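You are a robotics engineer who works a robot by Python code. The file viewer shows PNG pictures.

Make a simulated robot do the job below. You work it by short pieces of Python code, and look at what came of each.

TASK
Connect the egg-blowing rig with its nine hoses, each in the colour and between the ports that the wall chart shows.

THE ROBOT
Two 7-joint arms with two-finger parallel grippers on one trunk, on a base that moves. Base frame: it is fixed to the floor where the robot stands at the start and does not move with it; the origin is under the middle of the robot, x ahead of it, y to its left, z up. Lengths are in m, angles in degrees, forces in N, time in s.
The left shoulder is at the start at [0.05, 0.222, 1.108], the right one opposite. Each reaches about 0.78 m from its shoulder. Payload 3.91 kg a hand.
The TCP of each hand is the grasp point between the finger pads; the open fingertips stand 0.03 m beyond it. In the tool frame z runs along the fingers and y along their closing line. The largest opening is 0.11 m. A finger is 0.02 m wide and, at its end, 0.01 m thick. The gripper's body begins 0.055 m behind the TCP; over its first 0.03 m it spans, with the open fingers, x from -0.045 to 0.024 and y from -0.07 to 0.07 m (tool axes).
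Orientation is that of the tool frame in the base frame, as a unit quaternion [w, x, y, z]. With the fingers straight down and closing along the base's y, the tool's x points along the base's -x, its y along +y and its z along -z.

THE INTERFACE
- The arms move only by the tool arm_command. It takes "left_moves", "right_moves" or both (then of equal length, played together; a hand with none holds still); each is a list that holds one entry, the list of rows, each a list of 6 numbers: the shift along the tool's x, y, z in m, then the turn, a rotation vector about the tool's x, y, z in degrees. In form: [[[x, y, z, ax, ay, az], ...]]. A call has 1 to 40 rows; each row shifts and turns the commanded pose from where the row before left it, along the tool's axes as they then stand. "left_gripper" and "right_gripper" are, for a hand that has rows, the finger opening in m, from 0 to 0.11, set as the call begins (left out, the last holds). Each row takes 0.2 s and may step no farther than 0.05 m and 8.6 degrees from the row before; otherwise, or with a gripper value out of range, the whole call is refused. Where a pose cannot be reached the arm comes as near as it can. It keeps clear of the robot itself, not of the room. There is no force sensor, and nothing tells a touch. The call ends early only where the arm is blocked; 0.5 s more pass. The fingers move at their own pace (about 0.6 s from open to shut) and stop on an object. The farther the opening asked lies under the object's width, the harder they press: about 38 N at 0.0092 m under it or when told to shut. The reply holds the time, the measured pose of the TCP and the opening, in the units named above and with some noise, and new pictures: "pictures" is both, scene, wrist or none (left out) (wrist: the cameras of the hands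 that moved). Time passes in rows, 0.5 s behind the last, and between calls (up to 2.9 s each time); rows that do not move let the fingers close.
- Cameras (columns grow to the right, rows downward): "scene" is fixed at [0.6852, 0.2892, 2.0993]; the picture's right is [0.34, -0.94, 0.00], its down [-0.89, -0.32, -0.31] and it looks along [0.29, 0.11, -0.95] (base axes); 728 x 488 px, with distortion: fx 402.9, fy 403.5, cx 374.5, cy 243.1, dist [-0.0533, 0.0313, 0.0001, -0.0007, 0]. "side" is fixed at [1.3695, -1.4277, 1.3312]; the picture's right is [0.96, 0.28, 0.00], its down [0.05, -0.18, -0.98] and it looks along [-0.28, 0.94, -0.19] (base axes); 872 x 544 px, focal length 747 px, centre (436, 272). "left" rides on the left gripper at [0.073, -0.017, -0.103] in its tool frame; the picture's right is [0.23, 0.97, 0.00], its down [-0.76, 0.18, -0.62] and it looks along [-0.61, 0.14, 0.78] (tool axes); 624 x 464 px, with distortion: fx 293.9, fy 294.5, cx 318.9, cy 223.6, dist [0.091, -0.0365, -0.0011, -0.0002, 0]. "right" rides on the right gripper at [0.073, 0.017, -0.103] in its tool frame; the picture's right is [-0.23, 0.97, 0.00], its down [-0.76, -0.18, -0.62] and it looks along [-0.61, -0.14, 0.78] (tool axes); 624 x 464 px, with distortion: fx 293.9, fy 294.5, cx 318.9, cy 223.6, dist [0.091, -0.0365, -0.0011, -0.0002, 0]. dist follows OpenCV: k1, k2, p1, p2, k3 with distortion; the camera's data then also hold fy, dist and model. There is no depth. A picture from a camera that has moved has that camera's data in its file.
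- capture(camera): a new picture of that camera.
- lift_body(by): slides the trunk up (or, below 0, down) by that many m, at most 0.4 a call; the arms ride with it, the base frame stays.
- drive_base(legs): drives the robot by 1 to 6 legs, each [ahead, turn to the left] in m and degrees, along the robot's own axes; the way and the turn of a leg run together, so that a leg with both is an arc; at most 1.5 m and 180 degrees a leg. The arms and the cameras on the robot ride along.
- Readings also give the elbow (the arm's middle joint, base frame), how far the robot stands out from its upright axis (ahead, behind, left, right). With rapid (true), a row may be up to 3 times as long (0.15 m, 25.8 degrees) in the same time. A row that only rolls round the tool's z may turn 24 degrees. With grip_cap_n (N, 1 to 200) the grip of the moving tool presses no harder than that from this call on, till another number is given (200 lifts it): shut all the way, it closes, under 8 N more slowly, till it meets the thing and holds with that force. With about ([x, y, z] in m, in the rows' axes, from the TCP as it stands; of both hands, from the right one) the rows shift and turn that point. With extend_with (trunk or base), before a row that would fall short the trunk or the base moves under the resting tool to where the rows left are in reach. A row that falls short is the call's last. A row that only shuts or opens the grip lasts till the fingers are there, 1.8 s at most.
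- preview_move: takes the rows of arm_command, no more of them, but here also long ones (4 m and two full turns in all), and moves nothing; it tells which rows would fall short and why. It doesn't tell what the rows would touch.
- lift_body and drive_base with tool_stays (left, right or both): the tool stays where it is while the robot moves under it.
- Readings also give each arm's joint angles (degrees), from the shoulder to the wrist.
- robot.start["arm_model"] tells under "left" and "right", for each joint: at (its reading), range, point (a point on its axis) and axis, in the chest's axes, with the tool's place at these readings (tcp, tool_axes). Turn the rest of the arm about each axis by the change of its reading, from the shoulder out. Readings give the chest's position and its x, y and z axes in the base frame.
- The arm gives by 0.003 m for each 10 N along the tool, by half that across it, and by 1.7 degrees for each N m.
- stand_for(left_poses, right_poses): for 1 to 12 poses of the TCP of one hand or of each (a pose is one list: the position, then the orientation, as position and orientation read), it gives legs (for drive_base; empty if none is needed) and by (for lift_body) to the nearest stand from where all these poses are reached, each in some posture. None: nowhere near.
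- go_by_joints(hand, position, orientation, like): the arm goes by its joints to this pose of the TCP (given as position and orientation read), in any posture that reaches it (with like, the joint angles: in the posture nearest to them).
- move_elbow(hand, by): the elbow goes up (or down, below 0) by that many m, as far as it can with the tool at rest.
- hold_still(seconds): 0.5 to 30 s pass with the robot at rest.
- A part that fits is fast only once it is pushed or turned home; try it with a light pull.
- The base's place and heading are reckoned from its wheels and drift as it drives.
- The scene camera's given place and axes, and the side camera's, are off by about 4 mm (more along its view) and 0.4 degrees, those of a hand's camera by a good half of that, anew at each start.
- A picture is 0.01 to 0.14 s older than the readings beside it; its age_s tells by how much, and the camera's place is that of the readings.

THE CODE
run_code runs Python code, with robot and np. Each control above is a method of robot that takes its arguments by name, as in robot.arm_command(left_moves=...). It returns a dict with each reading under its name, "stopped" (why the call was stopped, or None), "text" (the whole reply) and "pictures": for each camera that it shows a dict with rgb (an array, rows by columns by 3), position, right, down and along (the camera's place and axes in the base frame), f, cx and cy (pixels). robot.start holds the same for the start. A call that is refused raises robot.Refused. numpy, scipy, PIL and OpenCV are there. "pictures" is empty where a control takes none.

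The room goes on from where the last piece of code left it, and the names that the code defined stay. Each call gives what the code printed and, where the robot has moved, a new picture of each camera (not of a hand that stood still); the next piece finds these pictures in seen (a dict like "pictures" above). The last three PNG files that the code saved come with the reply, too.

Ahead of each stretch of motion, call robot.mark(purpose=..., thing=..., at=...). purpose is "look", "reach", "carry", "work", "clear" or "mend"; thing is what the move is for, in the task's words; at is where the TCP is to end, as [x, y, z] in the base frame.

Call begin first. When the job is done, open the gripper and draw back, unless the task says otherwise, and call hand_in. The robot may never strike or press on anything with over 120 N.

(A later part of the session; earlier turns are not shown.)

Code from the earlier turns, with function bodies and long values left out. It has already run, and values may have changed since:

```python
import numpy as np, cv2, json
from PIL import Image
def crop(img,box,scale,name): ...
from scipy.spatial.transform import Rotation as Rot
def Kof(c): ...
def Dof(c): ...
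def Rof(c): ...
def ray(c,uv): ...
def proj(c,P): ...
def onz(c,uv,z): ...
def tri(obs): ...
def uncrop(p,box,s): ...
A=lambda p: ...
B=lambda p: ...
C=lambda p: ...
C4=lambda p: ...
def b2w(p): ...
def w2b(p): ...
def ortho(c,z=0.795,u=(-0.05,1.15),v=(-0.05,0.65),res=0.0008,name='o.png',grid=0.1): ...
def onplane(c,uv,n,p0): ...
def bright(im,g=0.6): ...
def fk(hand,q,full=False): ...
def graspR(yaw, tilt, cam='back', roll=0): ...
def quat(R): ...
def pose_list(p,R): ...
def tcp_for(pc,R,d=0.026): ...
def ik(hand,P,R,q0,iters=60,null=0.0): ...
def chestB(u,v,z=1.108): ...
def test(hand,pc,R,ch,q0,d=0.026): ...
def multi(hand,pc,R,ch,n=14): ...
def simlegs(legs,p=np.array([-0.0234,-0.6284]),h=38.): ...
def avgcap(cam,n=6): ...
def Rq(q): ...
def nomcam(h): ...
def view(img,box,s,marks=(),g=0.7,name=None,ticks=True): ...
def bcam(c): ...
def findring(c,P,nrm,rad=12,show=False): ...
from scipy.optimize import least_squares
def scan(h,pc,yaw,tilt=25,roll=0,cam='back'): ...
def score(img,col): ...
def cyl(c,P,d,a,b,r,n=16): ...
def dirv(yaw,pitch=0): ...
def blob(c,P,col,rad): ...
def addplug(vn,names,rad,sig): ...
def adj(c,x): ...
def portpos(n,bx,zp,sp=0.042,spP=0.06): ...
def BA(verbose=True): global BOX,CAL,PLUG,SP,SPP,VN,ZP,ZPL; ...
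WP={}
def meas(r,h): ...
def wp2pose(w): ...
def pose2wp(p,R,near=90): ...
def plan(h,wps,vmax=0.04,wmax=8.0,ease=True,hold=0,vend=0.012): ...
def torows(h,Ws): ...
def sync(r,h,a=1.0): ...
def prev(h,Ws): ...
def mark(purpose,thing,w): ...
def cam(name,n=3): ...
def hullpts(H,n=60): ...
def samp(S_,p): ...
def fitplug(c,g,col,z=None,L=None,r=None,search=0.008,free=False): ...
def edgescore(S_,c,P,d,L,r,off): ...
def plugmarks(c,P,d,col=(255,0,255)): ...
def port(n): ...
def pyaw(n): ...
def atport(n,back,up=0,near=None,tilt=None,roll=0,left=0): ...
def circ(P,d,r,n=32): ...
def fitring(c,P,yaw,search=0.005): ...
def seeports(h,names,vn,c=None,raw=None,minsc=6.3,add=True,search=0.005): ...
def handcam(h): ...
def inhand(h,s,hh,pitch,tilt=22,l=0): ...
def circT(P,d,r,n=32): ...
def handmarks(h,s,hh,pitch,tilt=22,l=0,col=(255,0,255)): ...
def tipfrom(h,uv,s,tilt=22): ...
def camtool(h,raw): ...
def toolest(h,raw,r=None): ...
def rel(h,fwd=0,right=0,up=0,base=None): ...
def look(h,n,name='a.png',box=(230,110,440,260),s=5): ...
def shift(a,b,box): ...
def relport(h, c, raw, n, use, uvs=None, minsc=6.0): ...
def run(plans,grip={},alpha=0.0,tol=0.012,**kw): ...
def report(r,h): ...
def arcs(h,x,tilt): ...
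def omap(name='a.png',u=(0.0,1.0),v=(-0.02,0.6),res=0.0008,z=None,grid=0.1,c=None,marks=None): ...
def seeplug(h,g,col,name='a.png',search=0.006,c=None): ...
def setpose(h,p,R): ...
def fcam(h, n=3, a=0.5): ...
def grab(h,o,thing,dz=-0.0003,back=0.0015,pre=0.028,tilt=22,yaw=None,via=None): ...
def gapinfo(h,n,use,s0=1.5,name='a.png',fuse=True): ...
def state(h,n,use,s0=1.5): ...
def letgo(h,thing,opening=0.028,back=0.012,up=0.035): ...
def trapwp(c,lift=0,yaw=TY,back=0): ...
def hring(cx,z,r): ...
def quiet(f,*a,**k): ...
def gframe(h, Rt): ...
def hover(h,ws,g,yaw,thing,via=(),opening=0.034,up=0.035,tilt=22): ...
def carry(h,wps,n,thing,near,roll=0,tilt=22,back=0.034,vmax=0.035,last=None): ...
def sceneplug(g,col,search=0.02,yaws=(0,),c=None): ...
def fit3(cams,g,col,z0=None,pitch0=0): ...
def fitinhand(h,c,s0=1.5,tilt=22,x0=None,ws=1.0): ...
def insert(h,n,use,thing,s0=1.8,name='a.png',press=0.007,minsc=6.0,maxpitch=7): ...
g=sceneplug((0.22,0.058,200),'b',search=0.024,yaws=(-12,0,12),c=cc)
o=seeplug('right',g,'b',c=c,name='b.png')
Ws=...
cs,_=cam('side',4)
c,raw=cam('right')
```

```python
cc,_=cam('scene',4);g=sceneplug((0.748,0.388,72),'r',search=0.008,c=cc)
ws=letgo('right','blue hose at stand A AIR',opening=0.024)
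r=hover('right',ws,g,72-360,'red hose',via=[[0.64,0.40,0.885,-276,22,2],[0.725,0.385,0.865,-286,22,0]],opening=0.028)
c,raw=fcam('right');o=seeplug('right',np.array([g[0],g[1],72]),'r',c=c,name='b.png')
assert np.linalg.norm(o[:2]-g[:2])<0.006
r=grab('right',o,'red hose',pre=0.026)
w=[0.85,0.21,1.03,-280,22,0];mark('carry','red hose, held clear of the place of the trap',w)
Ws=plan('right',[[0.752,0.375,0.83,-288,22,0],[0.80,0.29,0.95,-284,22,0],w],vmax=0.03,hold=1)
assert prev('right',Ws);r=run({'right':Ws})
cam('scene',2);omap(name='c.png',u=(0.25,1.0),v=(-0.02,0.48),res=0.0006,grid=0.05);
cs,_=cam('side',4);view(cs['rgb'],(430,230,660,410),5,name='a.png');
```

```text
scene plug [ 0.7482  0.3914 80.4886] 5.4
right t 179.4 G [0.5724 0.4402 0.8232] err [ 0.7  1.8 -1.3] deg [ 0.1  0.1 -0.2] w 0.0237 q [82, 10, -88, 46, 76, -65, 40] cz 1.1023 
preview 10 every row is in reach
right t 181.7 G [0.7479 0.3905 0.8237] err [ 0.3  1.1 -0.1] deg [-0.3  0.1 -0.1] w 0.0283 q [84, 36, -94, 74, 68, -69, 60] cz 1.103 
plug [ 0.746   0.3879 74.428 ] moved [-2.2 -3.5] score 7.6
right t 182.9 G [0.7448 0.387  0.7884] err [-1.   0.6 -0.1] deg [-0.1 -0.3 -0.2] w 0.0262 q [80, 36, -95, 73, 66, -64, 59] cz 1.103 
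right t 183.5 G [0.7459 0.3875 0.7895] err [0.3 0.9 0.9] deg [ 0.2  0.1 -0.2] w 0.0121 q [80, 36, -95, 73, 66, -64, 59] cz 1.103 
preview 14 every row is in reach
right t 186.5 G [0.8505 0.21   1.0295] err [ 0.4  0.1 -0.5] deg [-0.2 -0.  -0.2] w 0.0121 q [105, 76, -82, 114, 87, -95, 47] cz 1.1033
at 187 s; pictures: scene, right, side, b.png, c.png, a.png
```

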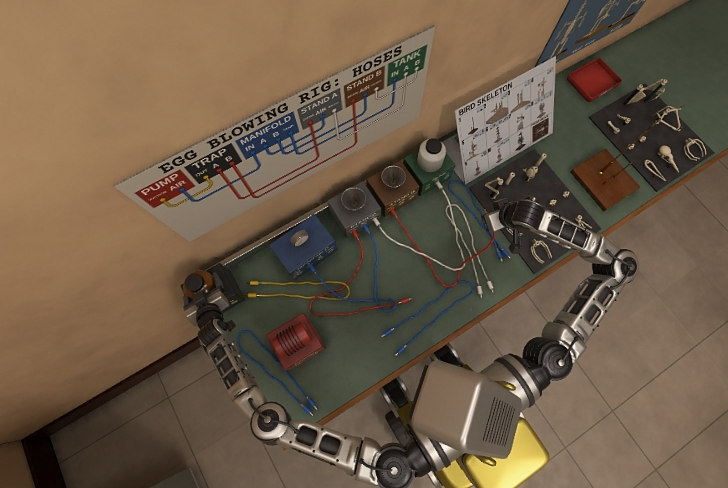

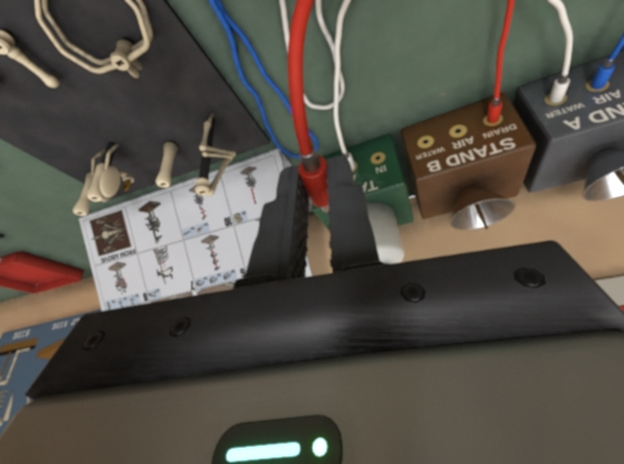

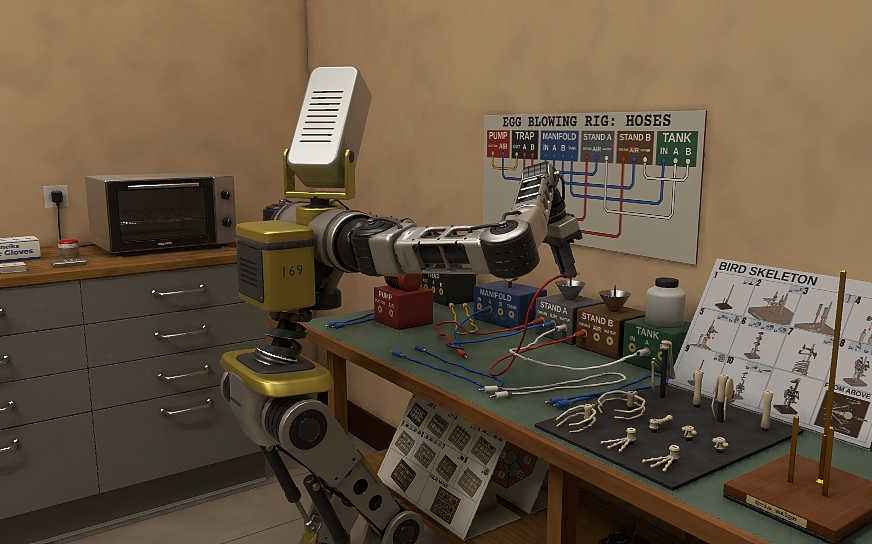

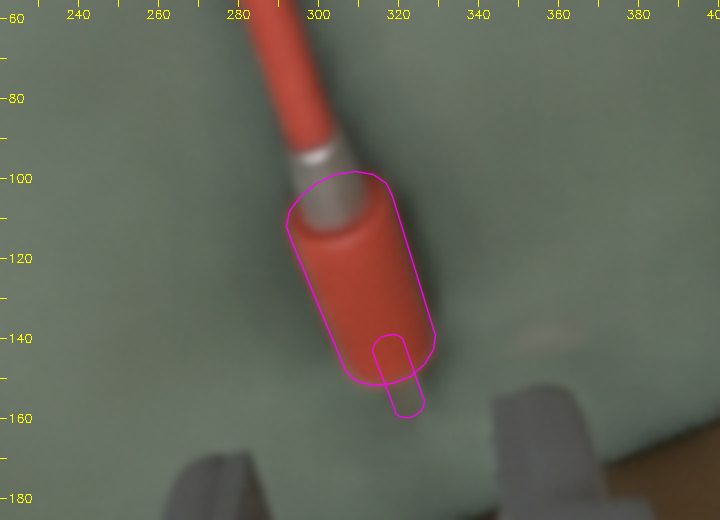

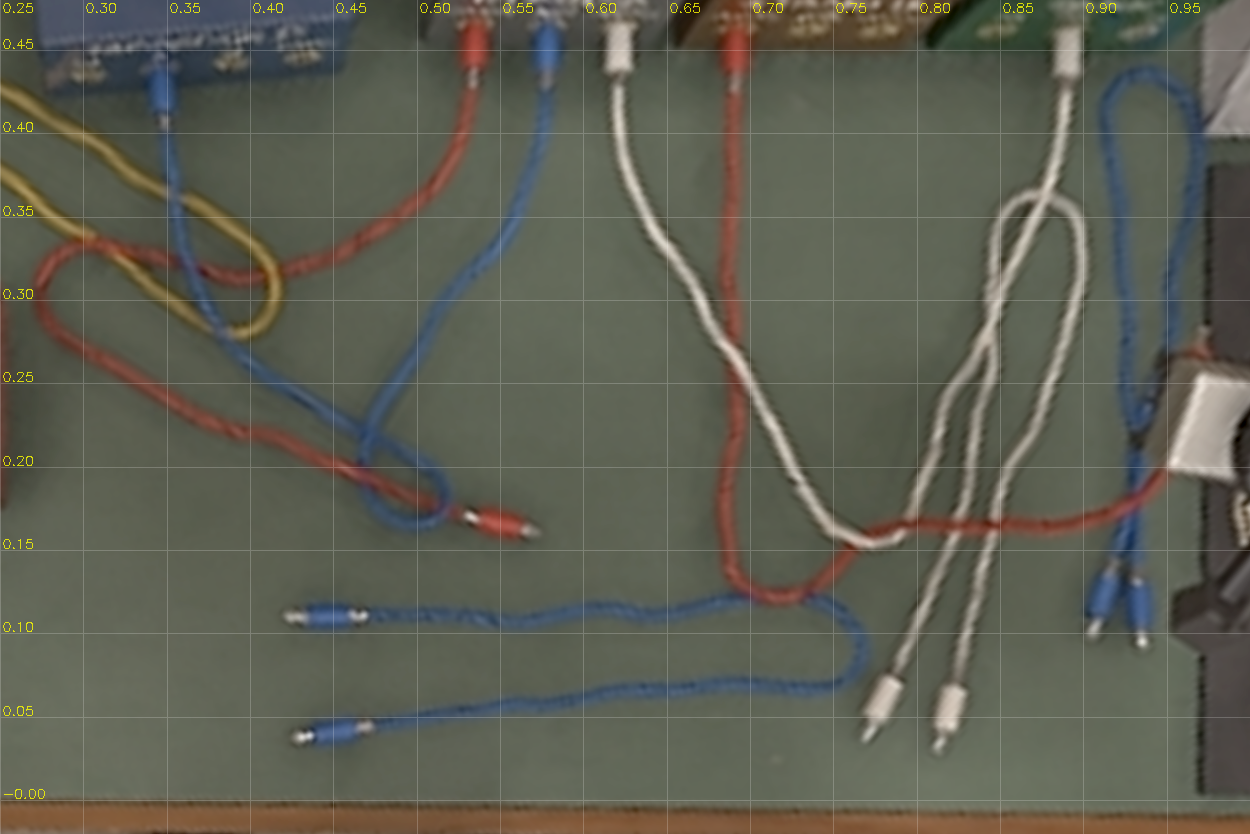

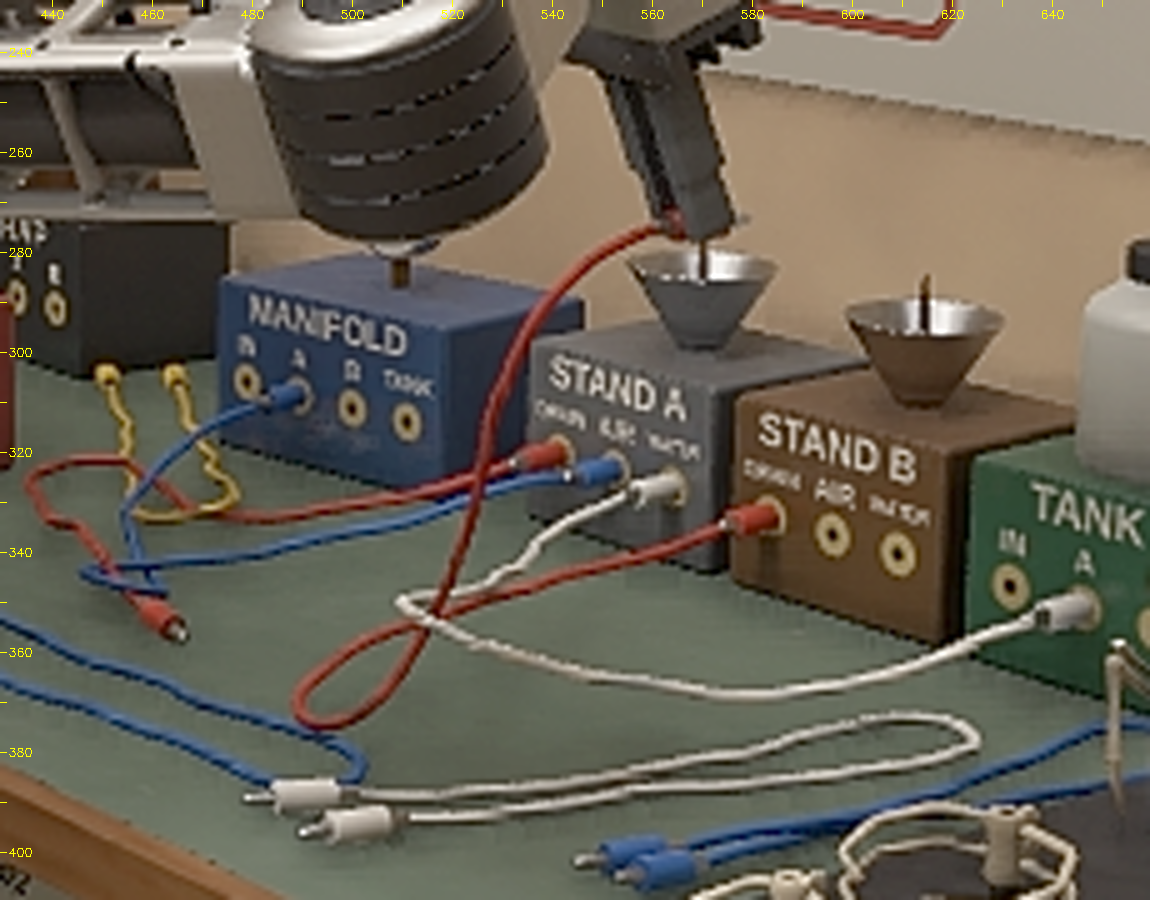

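```python
import inspect
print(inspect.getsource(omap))
omap('scene',(0.0,1.05),(-0.05,0.62),0.0008,grid=0.05) if False else None
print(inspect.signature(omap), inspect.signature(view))
```

```text
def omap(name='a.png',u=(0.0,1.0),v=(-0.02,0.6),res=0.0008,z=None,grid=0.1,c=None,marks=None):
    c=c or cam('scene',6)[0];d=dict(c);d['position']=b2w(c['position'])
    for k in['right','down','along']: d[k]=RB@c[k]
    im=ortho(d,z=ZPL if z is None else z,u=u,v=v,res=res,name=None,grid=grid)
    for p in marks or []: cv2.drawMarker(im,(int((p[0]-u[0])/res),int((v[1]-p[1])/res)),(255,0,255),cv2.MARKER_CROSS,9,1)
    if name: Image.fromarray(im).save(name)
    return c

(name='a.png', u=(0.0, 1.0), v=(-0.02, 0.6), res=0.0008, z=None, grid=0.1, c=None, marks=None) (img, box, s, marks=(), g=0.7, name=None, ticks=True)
at 187 s; pictures: none, as the robot has not moved
```

```python
omap('a.png',(0.0,1.05),(-0.05,0.62),0.0008,grid=0.1)
omap('b.png',(0.4,0.85),(0.1,0.5),0.0004,grid=0.05)
c=cam('side',3)[0];Image.fromarray(c['rgb'].astype(np.uint8)).save('c.png')
```

```text
at 187 s; pictures: a.png, b.png, c.png
```

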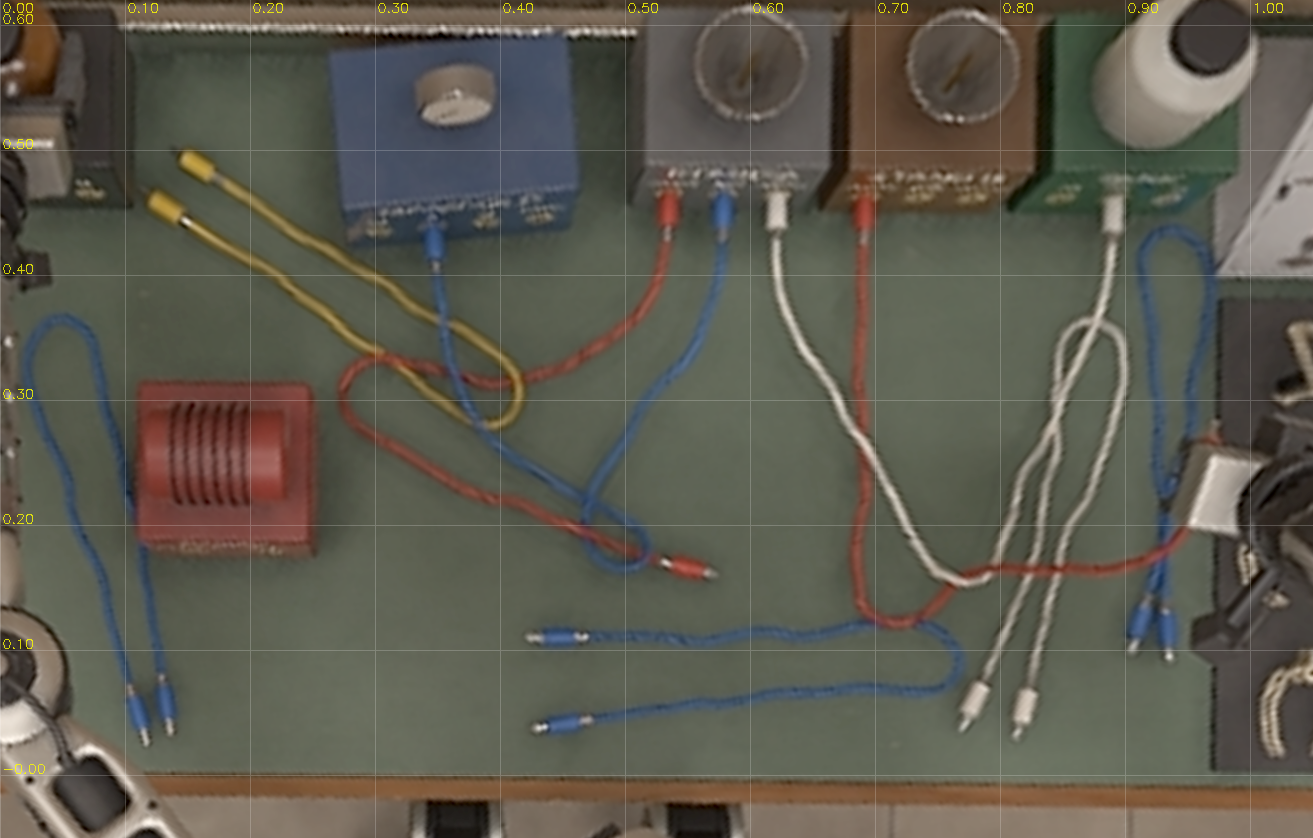

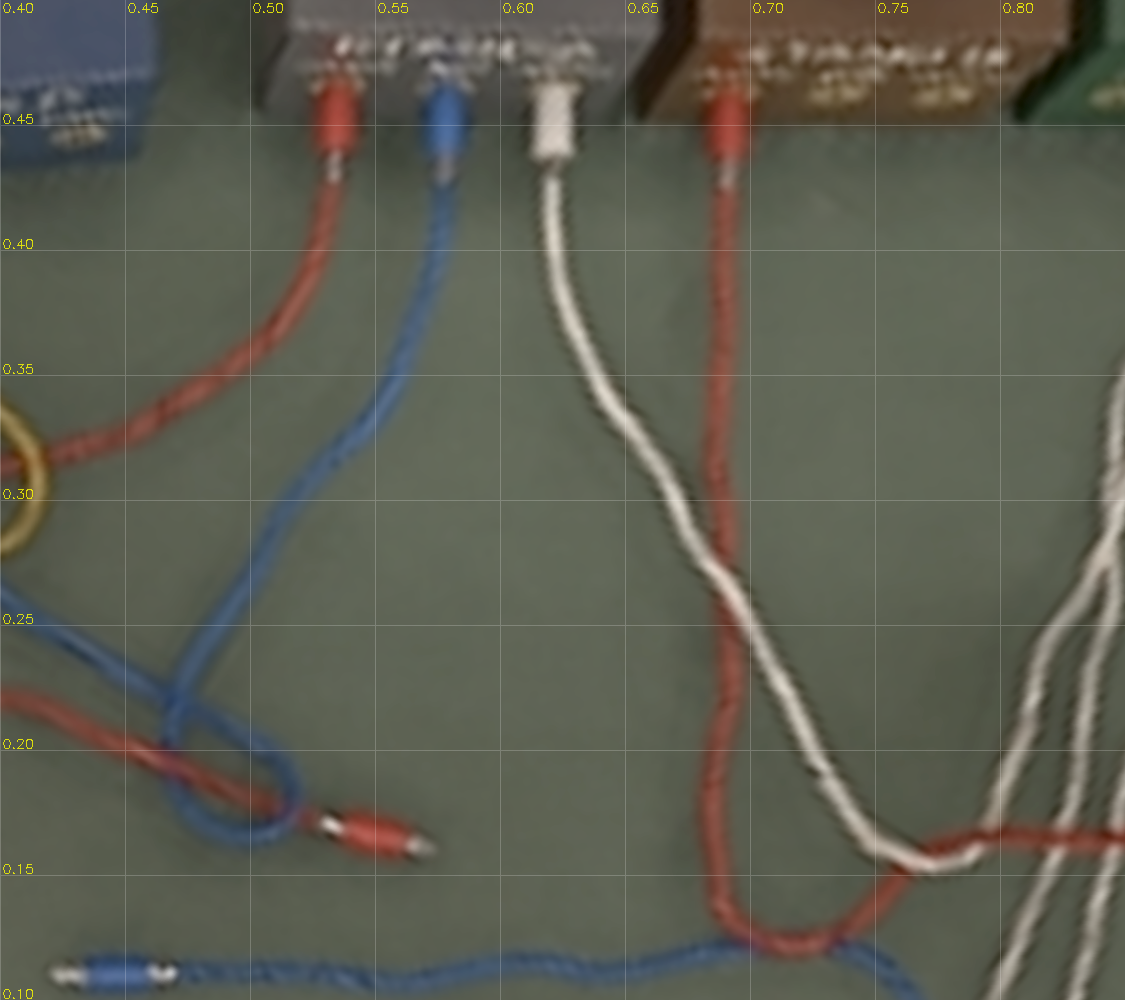

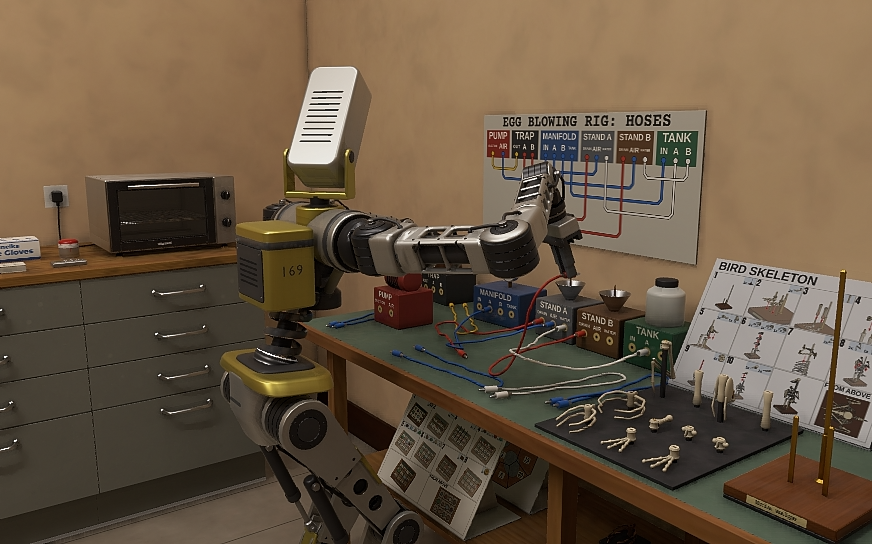

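```python
wps=[trapwp((0.04,0.508),0.045),trapwp((0.085,0.468),0.105),trapwp((0.2,0.385),0.13),trapwp((0.35,0.35),0.13),trapwp((0.51,0.275),0.105),trapwp((0.59,0.243),0.06),trapwp((0.597,0.24),0.035)]
Ws=plan('left',wps,vmax=0.028,vend=0.008)
ok=prev('left',Ws+[np.array(trapwp((0.597,0.24),0.01)),np.array(trapwp((0.569,0.328),0.01))])
print(len(Ws))
if ok:
    mark('carry','trap (back to its place)',trapwp((0.569,0.328),0.0))
    r=run({'left':Ws},tol=0.03)
    omap('a.png',(0.4,0.85),(0.1,0.5),0.0004,grid=0.05)
    c=cam('side',3)[0];view(c['rgb'],(400,230,660,420),4,name='b.png')
```

```text
preview 31 every row is in reach
29
left t 194.3 G [0.5969 0.2554 0.9514] err [-0.3 -0.6  0.8] deg [-0.3  0.2 -0.1] w 0.0863 q [105, -8, -110, 101, 44, -89, 117] cz 1.1038
at 195 s; pictures: scene, left, side, a.png, b.png
```

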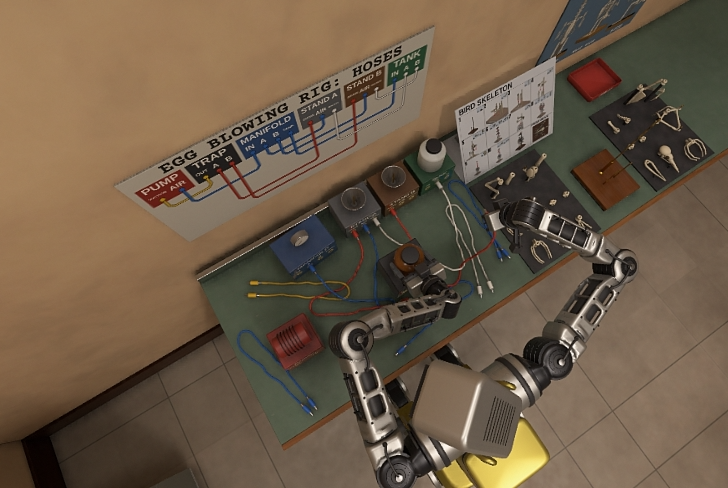

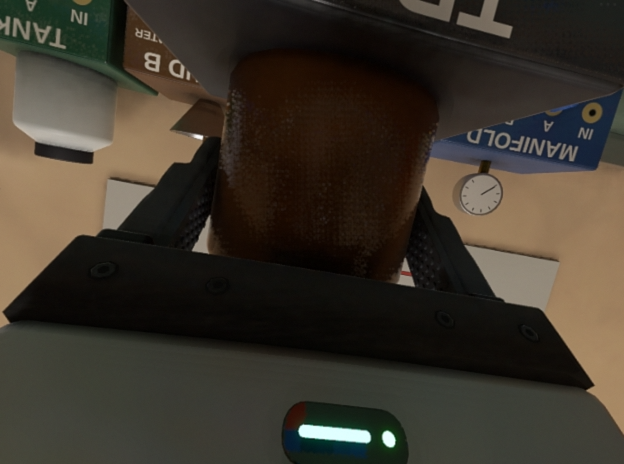

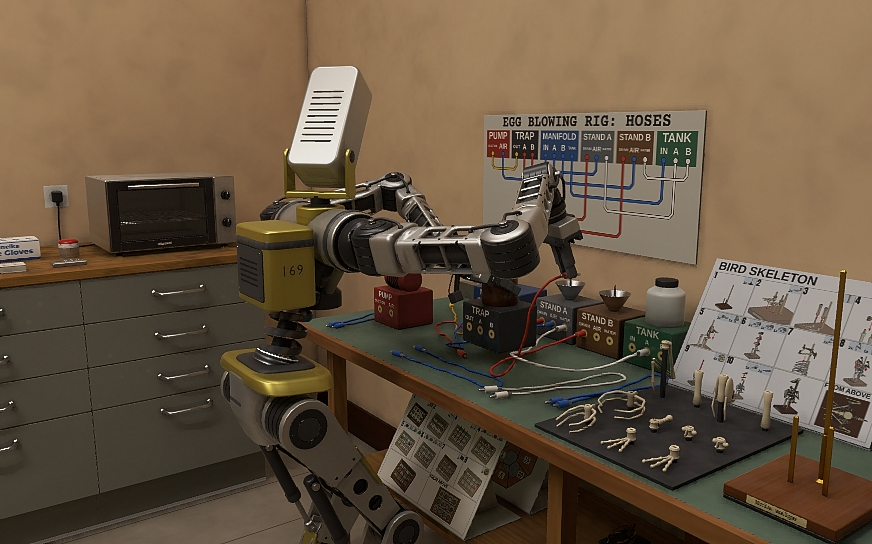

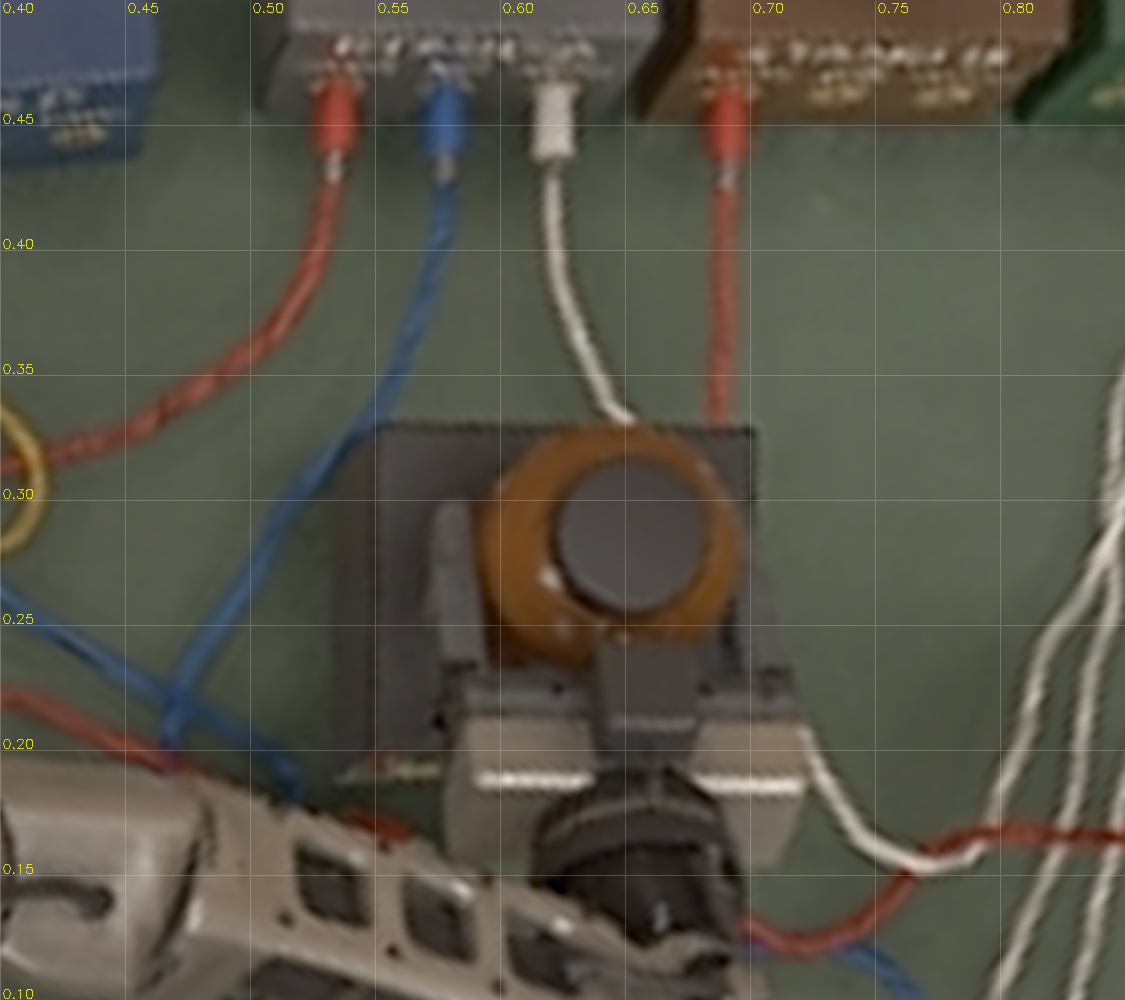

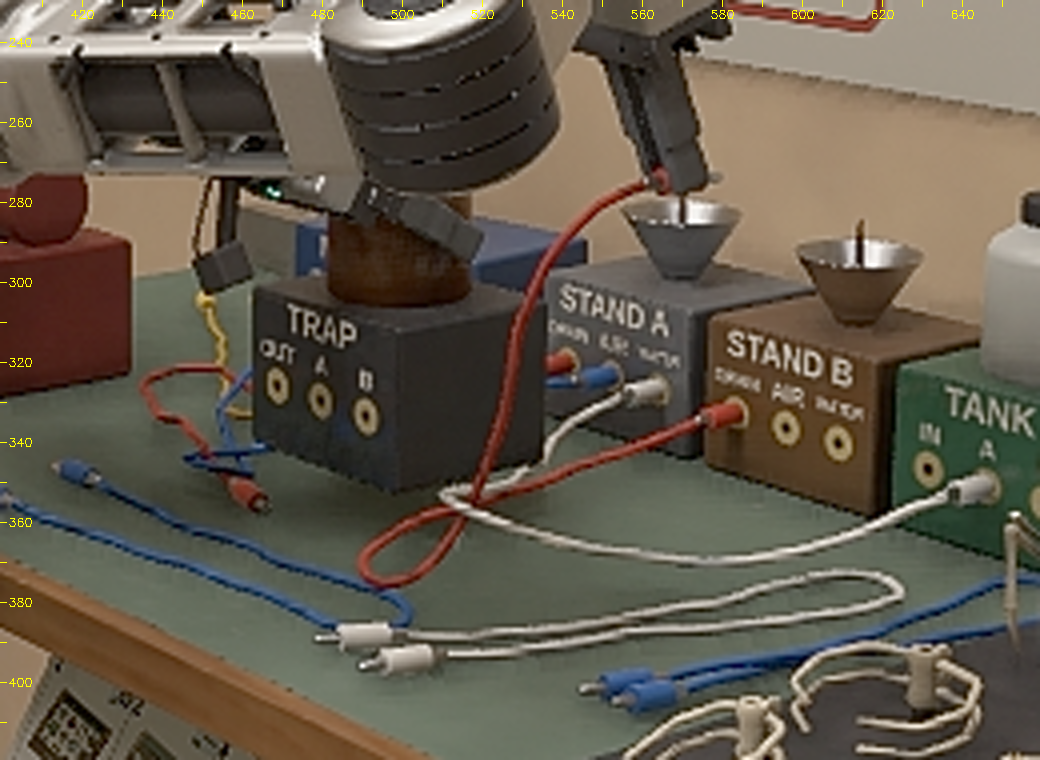

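```python
def boxedges(c,ctr,z0,yaw=-0.8,w=0.134,d=0.115,hh=0.097):
    a=np.radians(yaw);R=np.array([[np.cos(a),-np.sin(a)],[np.sin(a),np.cos(a)]])
    K=[np.array(ctr)+R@[sx*w/2,sy*d/2] for sx,sy in[(-1,-1),(1,-1),(1,1),(-1,1)]]
    mk=[(proj(c,np.array([[*k,z] for k in K])),(255,0,255),'c') for z in(z0,z0+hh)]
    mk+=[(proj(c,np.array([[*k,z0],[*k,z0+hh]])),(255,0,255),'l') for k in K]
    return mk
cs=cam('side',5)[0];cc=cam('scene',5)[0]
ZB=ZPL-0.007
BOX['T']=np.array([0.596,0.24-0.0578,-0.87])
mk=boxedges(cs,(0.597,0.24),ZB+0.035)+[(proj(cs,port(n)+[0,0,0.035]),(0,255,255)) for n in('T1','T2','T3')]
view(cs['rgb'],(440,280,560,370),9,mk,name='a.png')
uv=proj(cc,np.array([0.597,0.24,0.85]))[0]
view(cc['rgb'],(int(uv[0])-50,int(uv[1])-45,int(uv[0])+50,int(uv[1])+45),9,boxedges(cc,(0.597,0.24),ZB+0.035),name='b.png')
r=robot.capture(camera='left');print(r['text'][:1500])
```

```text
taken
at 195 s; pictures: a.png, b.png
```

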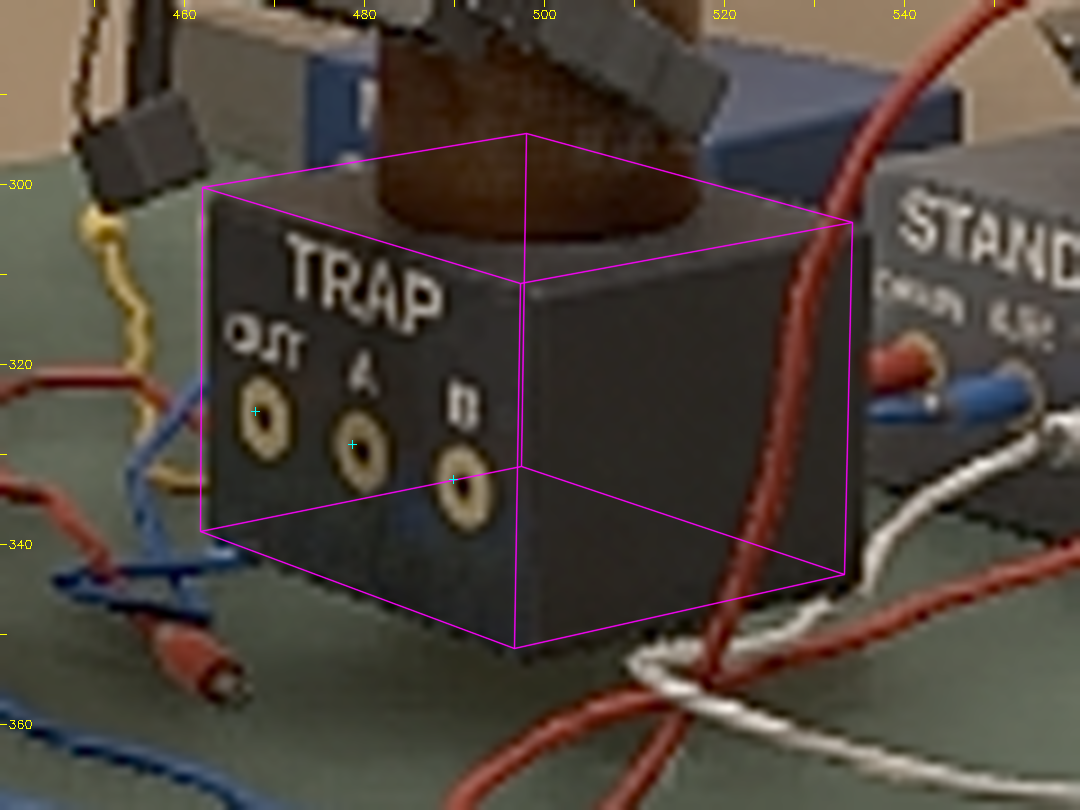

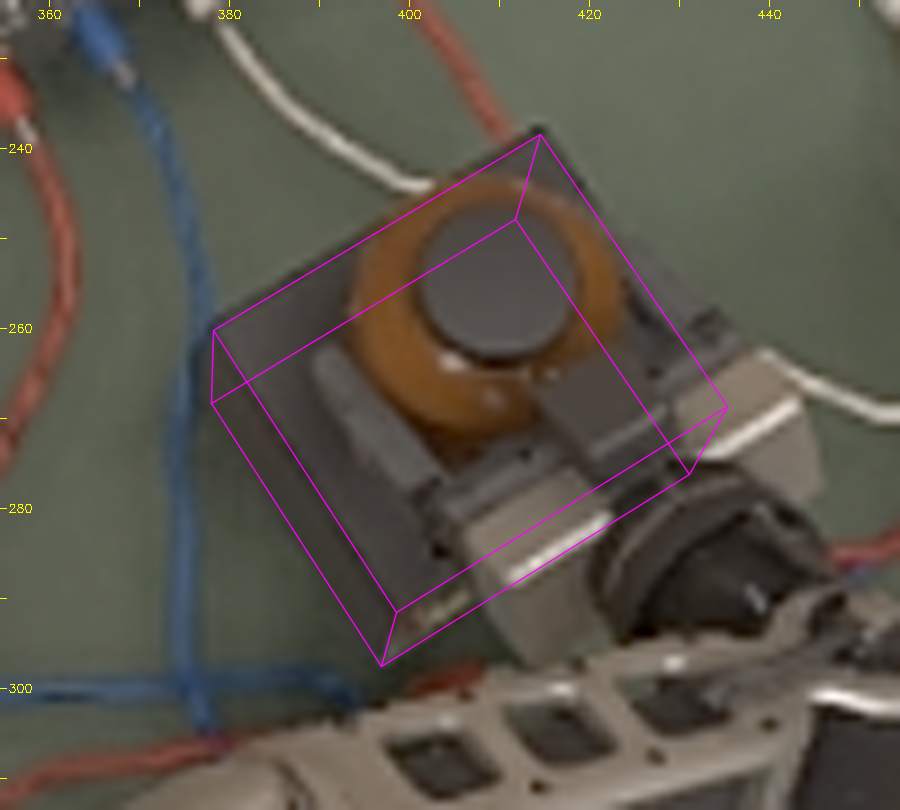

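```python
Ws=plan('left',[trapwp((0.5925,0.238),0.018),trapwp((0.592,0.238),0.0045)],vmax=0.012,vend=0.005)
WPs=WP['left'].copy();WP['left']=np.array(Ws[-1])
W2=plan('left',[trapwp((0.586,0.262),0.004),trapwp((0.574,0.298),0.004)],vmax=0.011,vend=0.005);WP['left']=WPs
r=run({'left':Ws+W2},tol=0.02)
omap('a.png',(0.4,0.85),(0.1,0.5),0.0004,grid=0.05)
cs=cam('side',4)[0];view(cs['rgb'],(420,260,640,400),5,boxedges(cs,(0.574,0.298),ZB+0.002),name='b.png')
```

```text
left t 197.4 G [0.5803 0.3107 0.932 ] err [ 5.3 -3.5 12. ] deg [ 0.6 -1.4 -1.1] w 0.0862 q [102, -4, -114, 95, 39, -80, 115] cz 1.1051
at 198 s; pictures: scene, left, side, a.png, b.png
```

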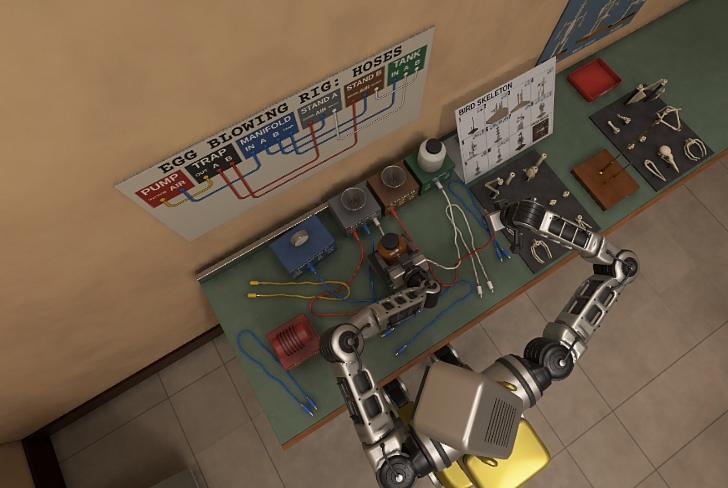

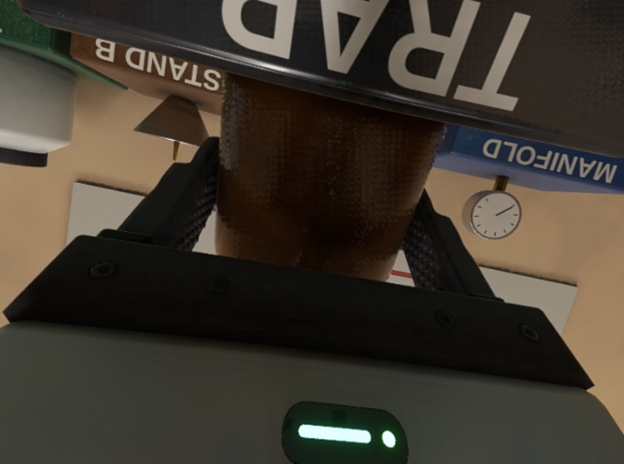

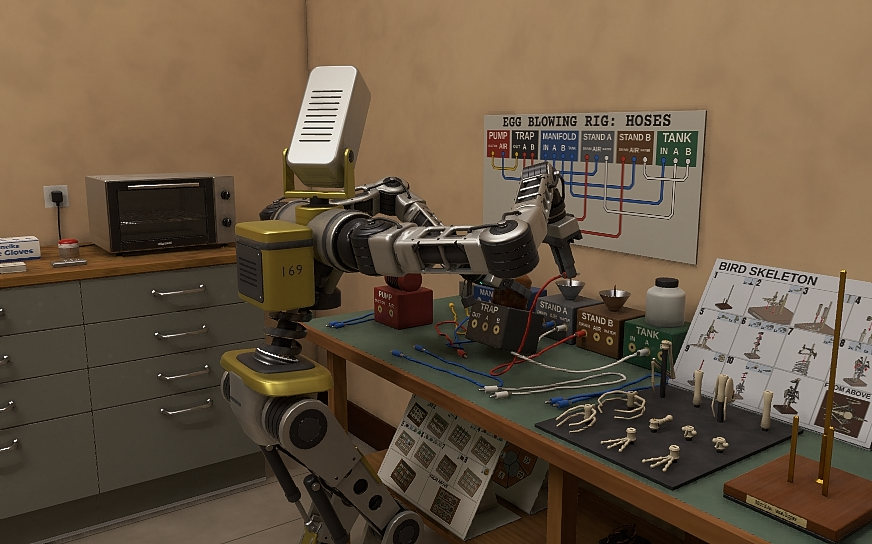

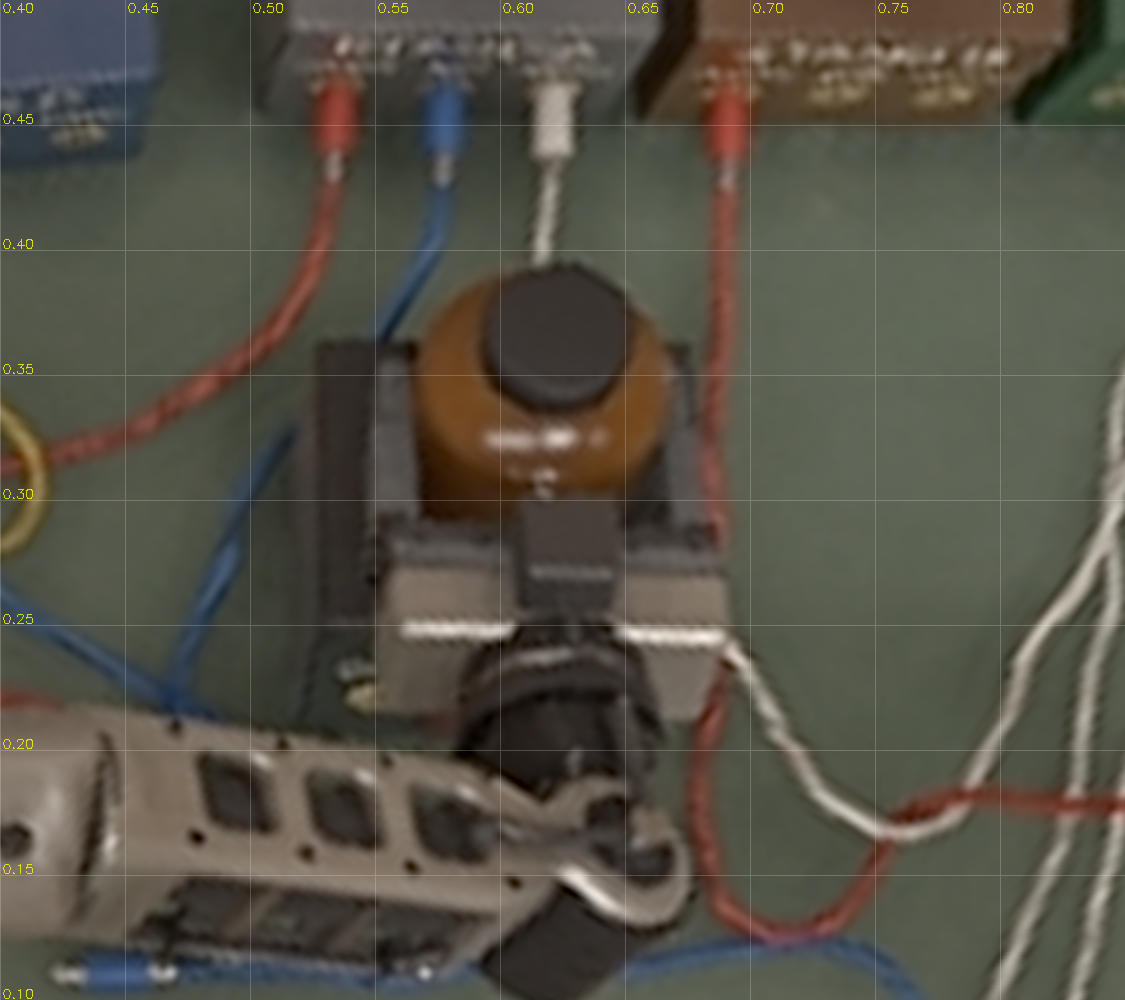

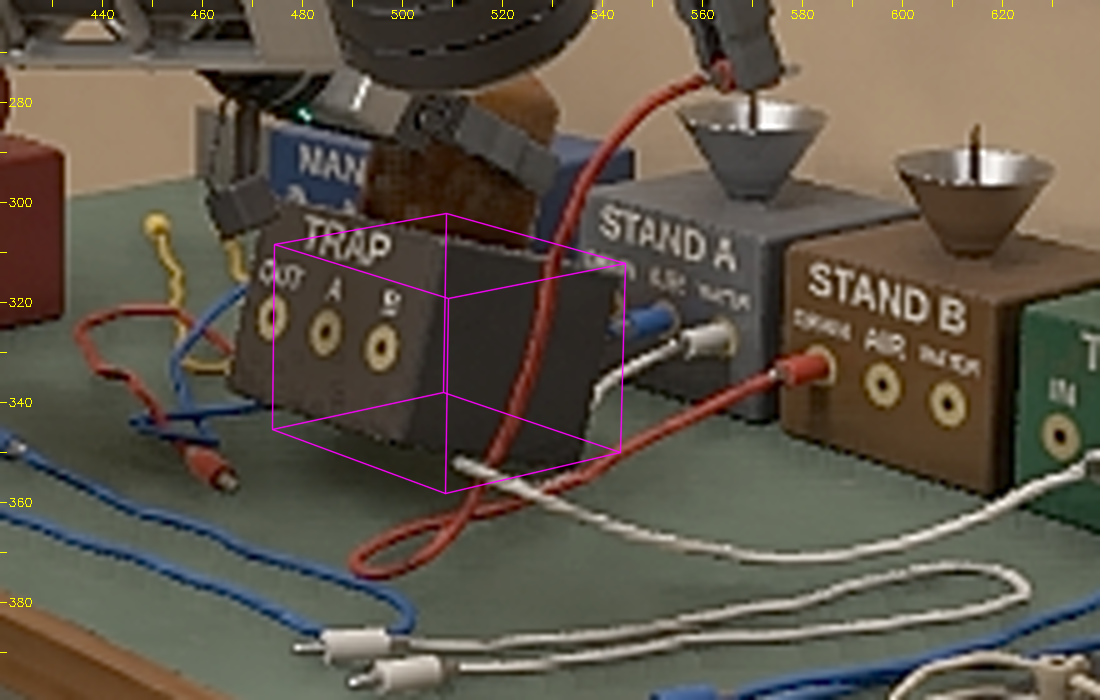

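```python
cs=cam('side',8)[0];cc=cam('scene',8)[0]
view(cs['rgb'],(450,275,570,375),10,g=0.5,name='a.png')
uv=proj(cc,np.array([0.58,0.3,0.85]))[0]
view(cc['rgb'],(int(uv[0])-55,int(uv[1])-55,int(uv[0])+55,int(uv[1])+45),10,g=0.6,name='b.png')
```

```text
at 198 s; pictures: a.png, b.png
```

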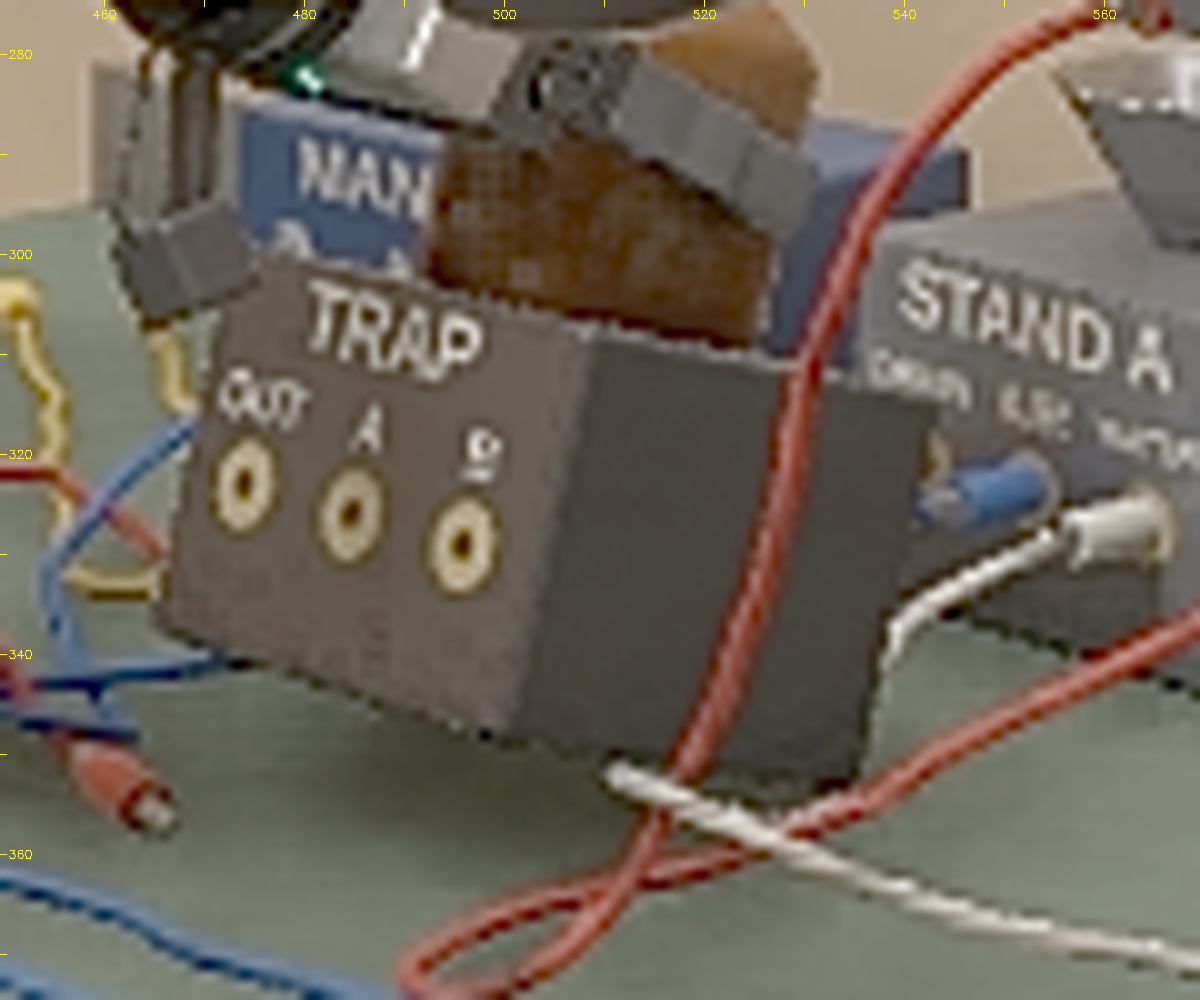

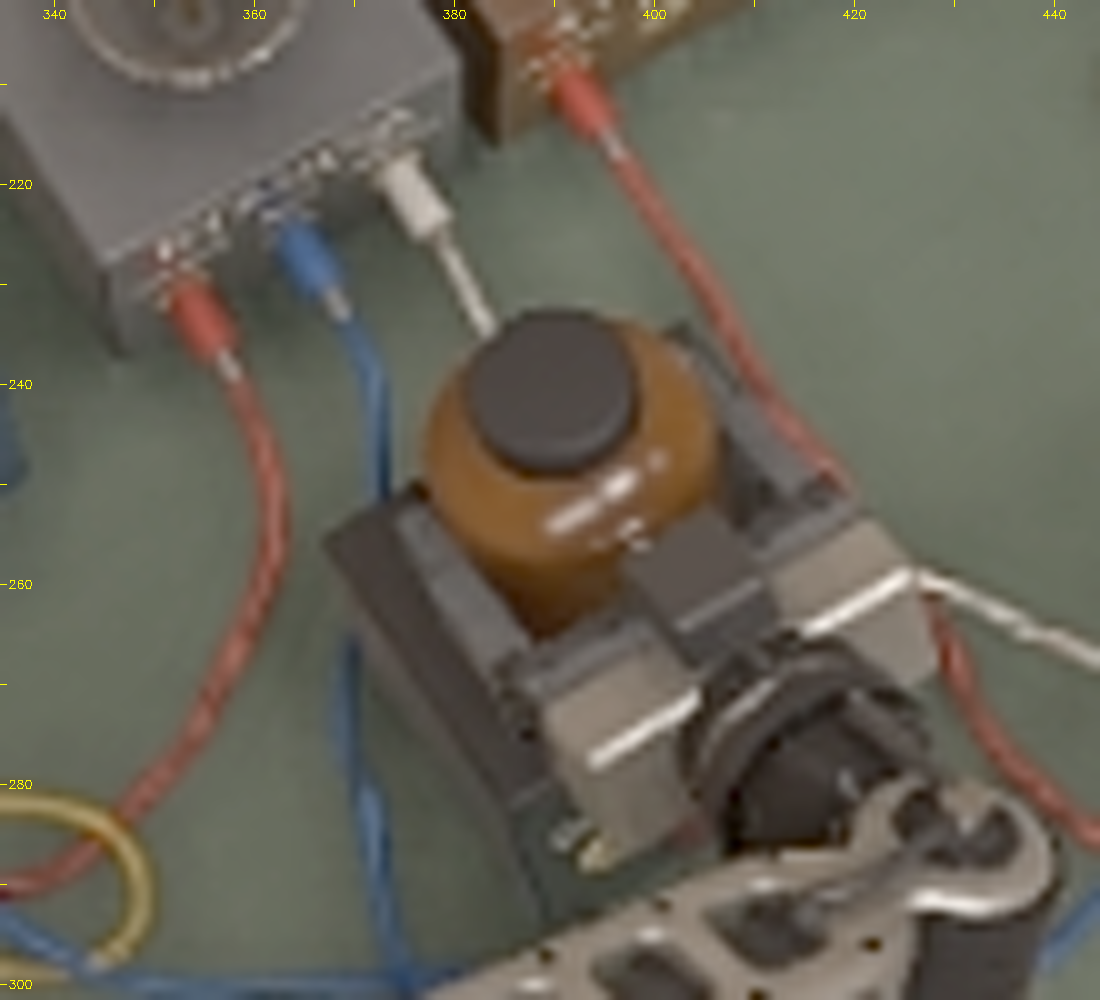

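```python
def px(box,s,x,y): return (box[0]+(x+0.5)/s-0.5,box[1]+(y+0.5)/s-0.5)
bs=(450,275);bc=(int(uv[0])-55,int(uv[1])-55)
w_,d_,h_=0.067,0.059,0.097;hp=ZP-ZB
obsS=[((-0.042,-d_,hp),px(bs,10,245,487)),((0,-d_,hp),px(bs,10,352,515)),((0.042,-d_,hp),px(bs,10,464,545)),((-w_,-d_,0),px(bs,10,155,628)),((w_,-d_,0),px(bs,10,508,745)),((w_,d_,0),px(bs,10,858,795)),((w_,-d_,h_),px(bs,10,588,328)),((w_,d_,h_),px(bs,10,940,400))]
obsC=[((-w_,d_,h_),px(bc,10,322,542)),((w_,d_,h_),px(bc,10,683,322)),((-w_,-d_,h_),px(bc,10,510,808))]
def bp(x,P): return x[:3]+Rot.from_rotvec(np.radians(x[3:])).apply(P)
def res(x): return np.hstack([(proj(c,bp(x,np.array([o[0] for o in ob])))-[o[1] for o in ob]).ravel() for c,ob in((cs,obsS),(cc,obsC))])
s=least_squares(res,[0.58,0.27,0.8,-14,0,0]);print(s.x.round(4),s.fun.round(1));XT=s.x
print(bp(XT,np.array([[-w_,d_,0],[w_,d_,0],[w_,-d_,0],[-w_,-d_,0]])).round(4),ZB)
for p in [(0.757,0.167),(0.72,0.195),(0.69,0.24)]:
    # points on the scene ray through the mapped hose
    C=cc['position'];Q=np.array([*p,ZPL])
    print(p,[(z,proj(cs,C+(Q-C)*(z-C[2])/(Q[2]-C[2]))[0].round(0).tolist()) for z in(0.785,0.80,0.82,0.84)])
```

```text
[  0.5864   0.2571   0.7998 -16.8052  -2.3392  -0.7426] [ 0.1  0.4  0.3  0.5  0.3  0.5 -0.4  0.2 -0.7 -1.2 -0.3 -0.5 -0.1  0.2 -0.4  0.2  0.3 -0.8 -0.7 -0.5  0.6 -0.3]
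[[0.5206 0.314  0.7799]
 [0.6545 0.3131 0.7856]
 [0.6523 0.2002 0.8197]
 [0.5184 0.2011 0.814 ]] 0.7817887804240525
(0.757, 0.167) [(0.785, [520.0, 376.0]), (0.8, [518.0, 370.0]), (0.82, [515.0, 360.0]), (0.84, [513.0, 351.0])]
(0.72, 0.195) [(0.785, [518.0, 370.0]), (0.8, [516.0, 363.0]), (0.82, [513.0, 354.0]), (0.84, [511.0, 346.0])]
(0.69, 0.24) [(0.785, [523.0, 363.0]), (0.8, [522.0, 357.0]), (0.82, [519.0, 348.0]), (0.84, [517.0, 340.0])]
at 198 s; pictures: none, as the robot has not moved
```

```python
mark('mend','trap (rock it upright, lift it off the white hose)',trapwp((0.591,0.24),0.025))
W1=plan('left',[trapwp((0.580,0.292),0.0105),trapwp((0.583,0.281),0.009),trapwp((0.586,0.267),0.006),trapwp((0.587,0.2535),0.002)],vmax=0.01,vend=0.005)
WPs=WP['left'].copy();WP['left']=np.array(W1[-1])
W2=plan('left',[trapwp((0.588,0.252),0.014),trapwp((0.591,0.24),0.025)],vmax=0.012,vend=0.005);WP['left']=WPs
r=run({'left':W1+W2},tol=0.02)
omap('a.png',(0.4,0.85),(0.1,0.5),0.0004,grid=0.05)
cs=cam('side',6)[0];view(cs['rgb'],(440,275,570,380),9,boxedges(cs,(0.591,0.242),ZB+0.023,d=0.118),g=0.5,name='b.png')
```

```text
left t 200.0 G [0.5915 0.2553 0.9412] err [ 0.2 -0.7  0.6] deg [-0.3  0.2 -0.3] w 0.0859 q [104, -8, -111, 102, 43, -89, 118] cz 1.106
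at 200 s; pictures: scene, left, side, a.png, b.png
```

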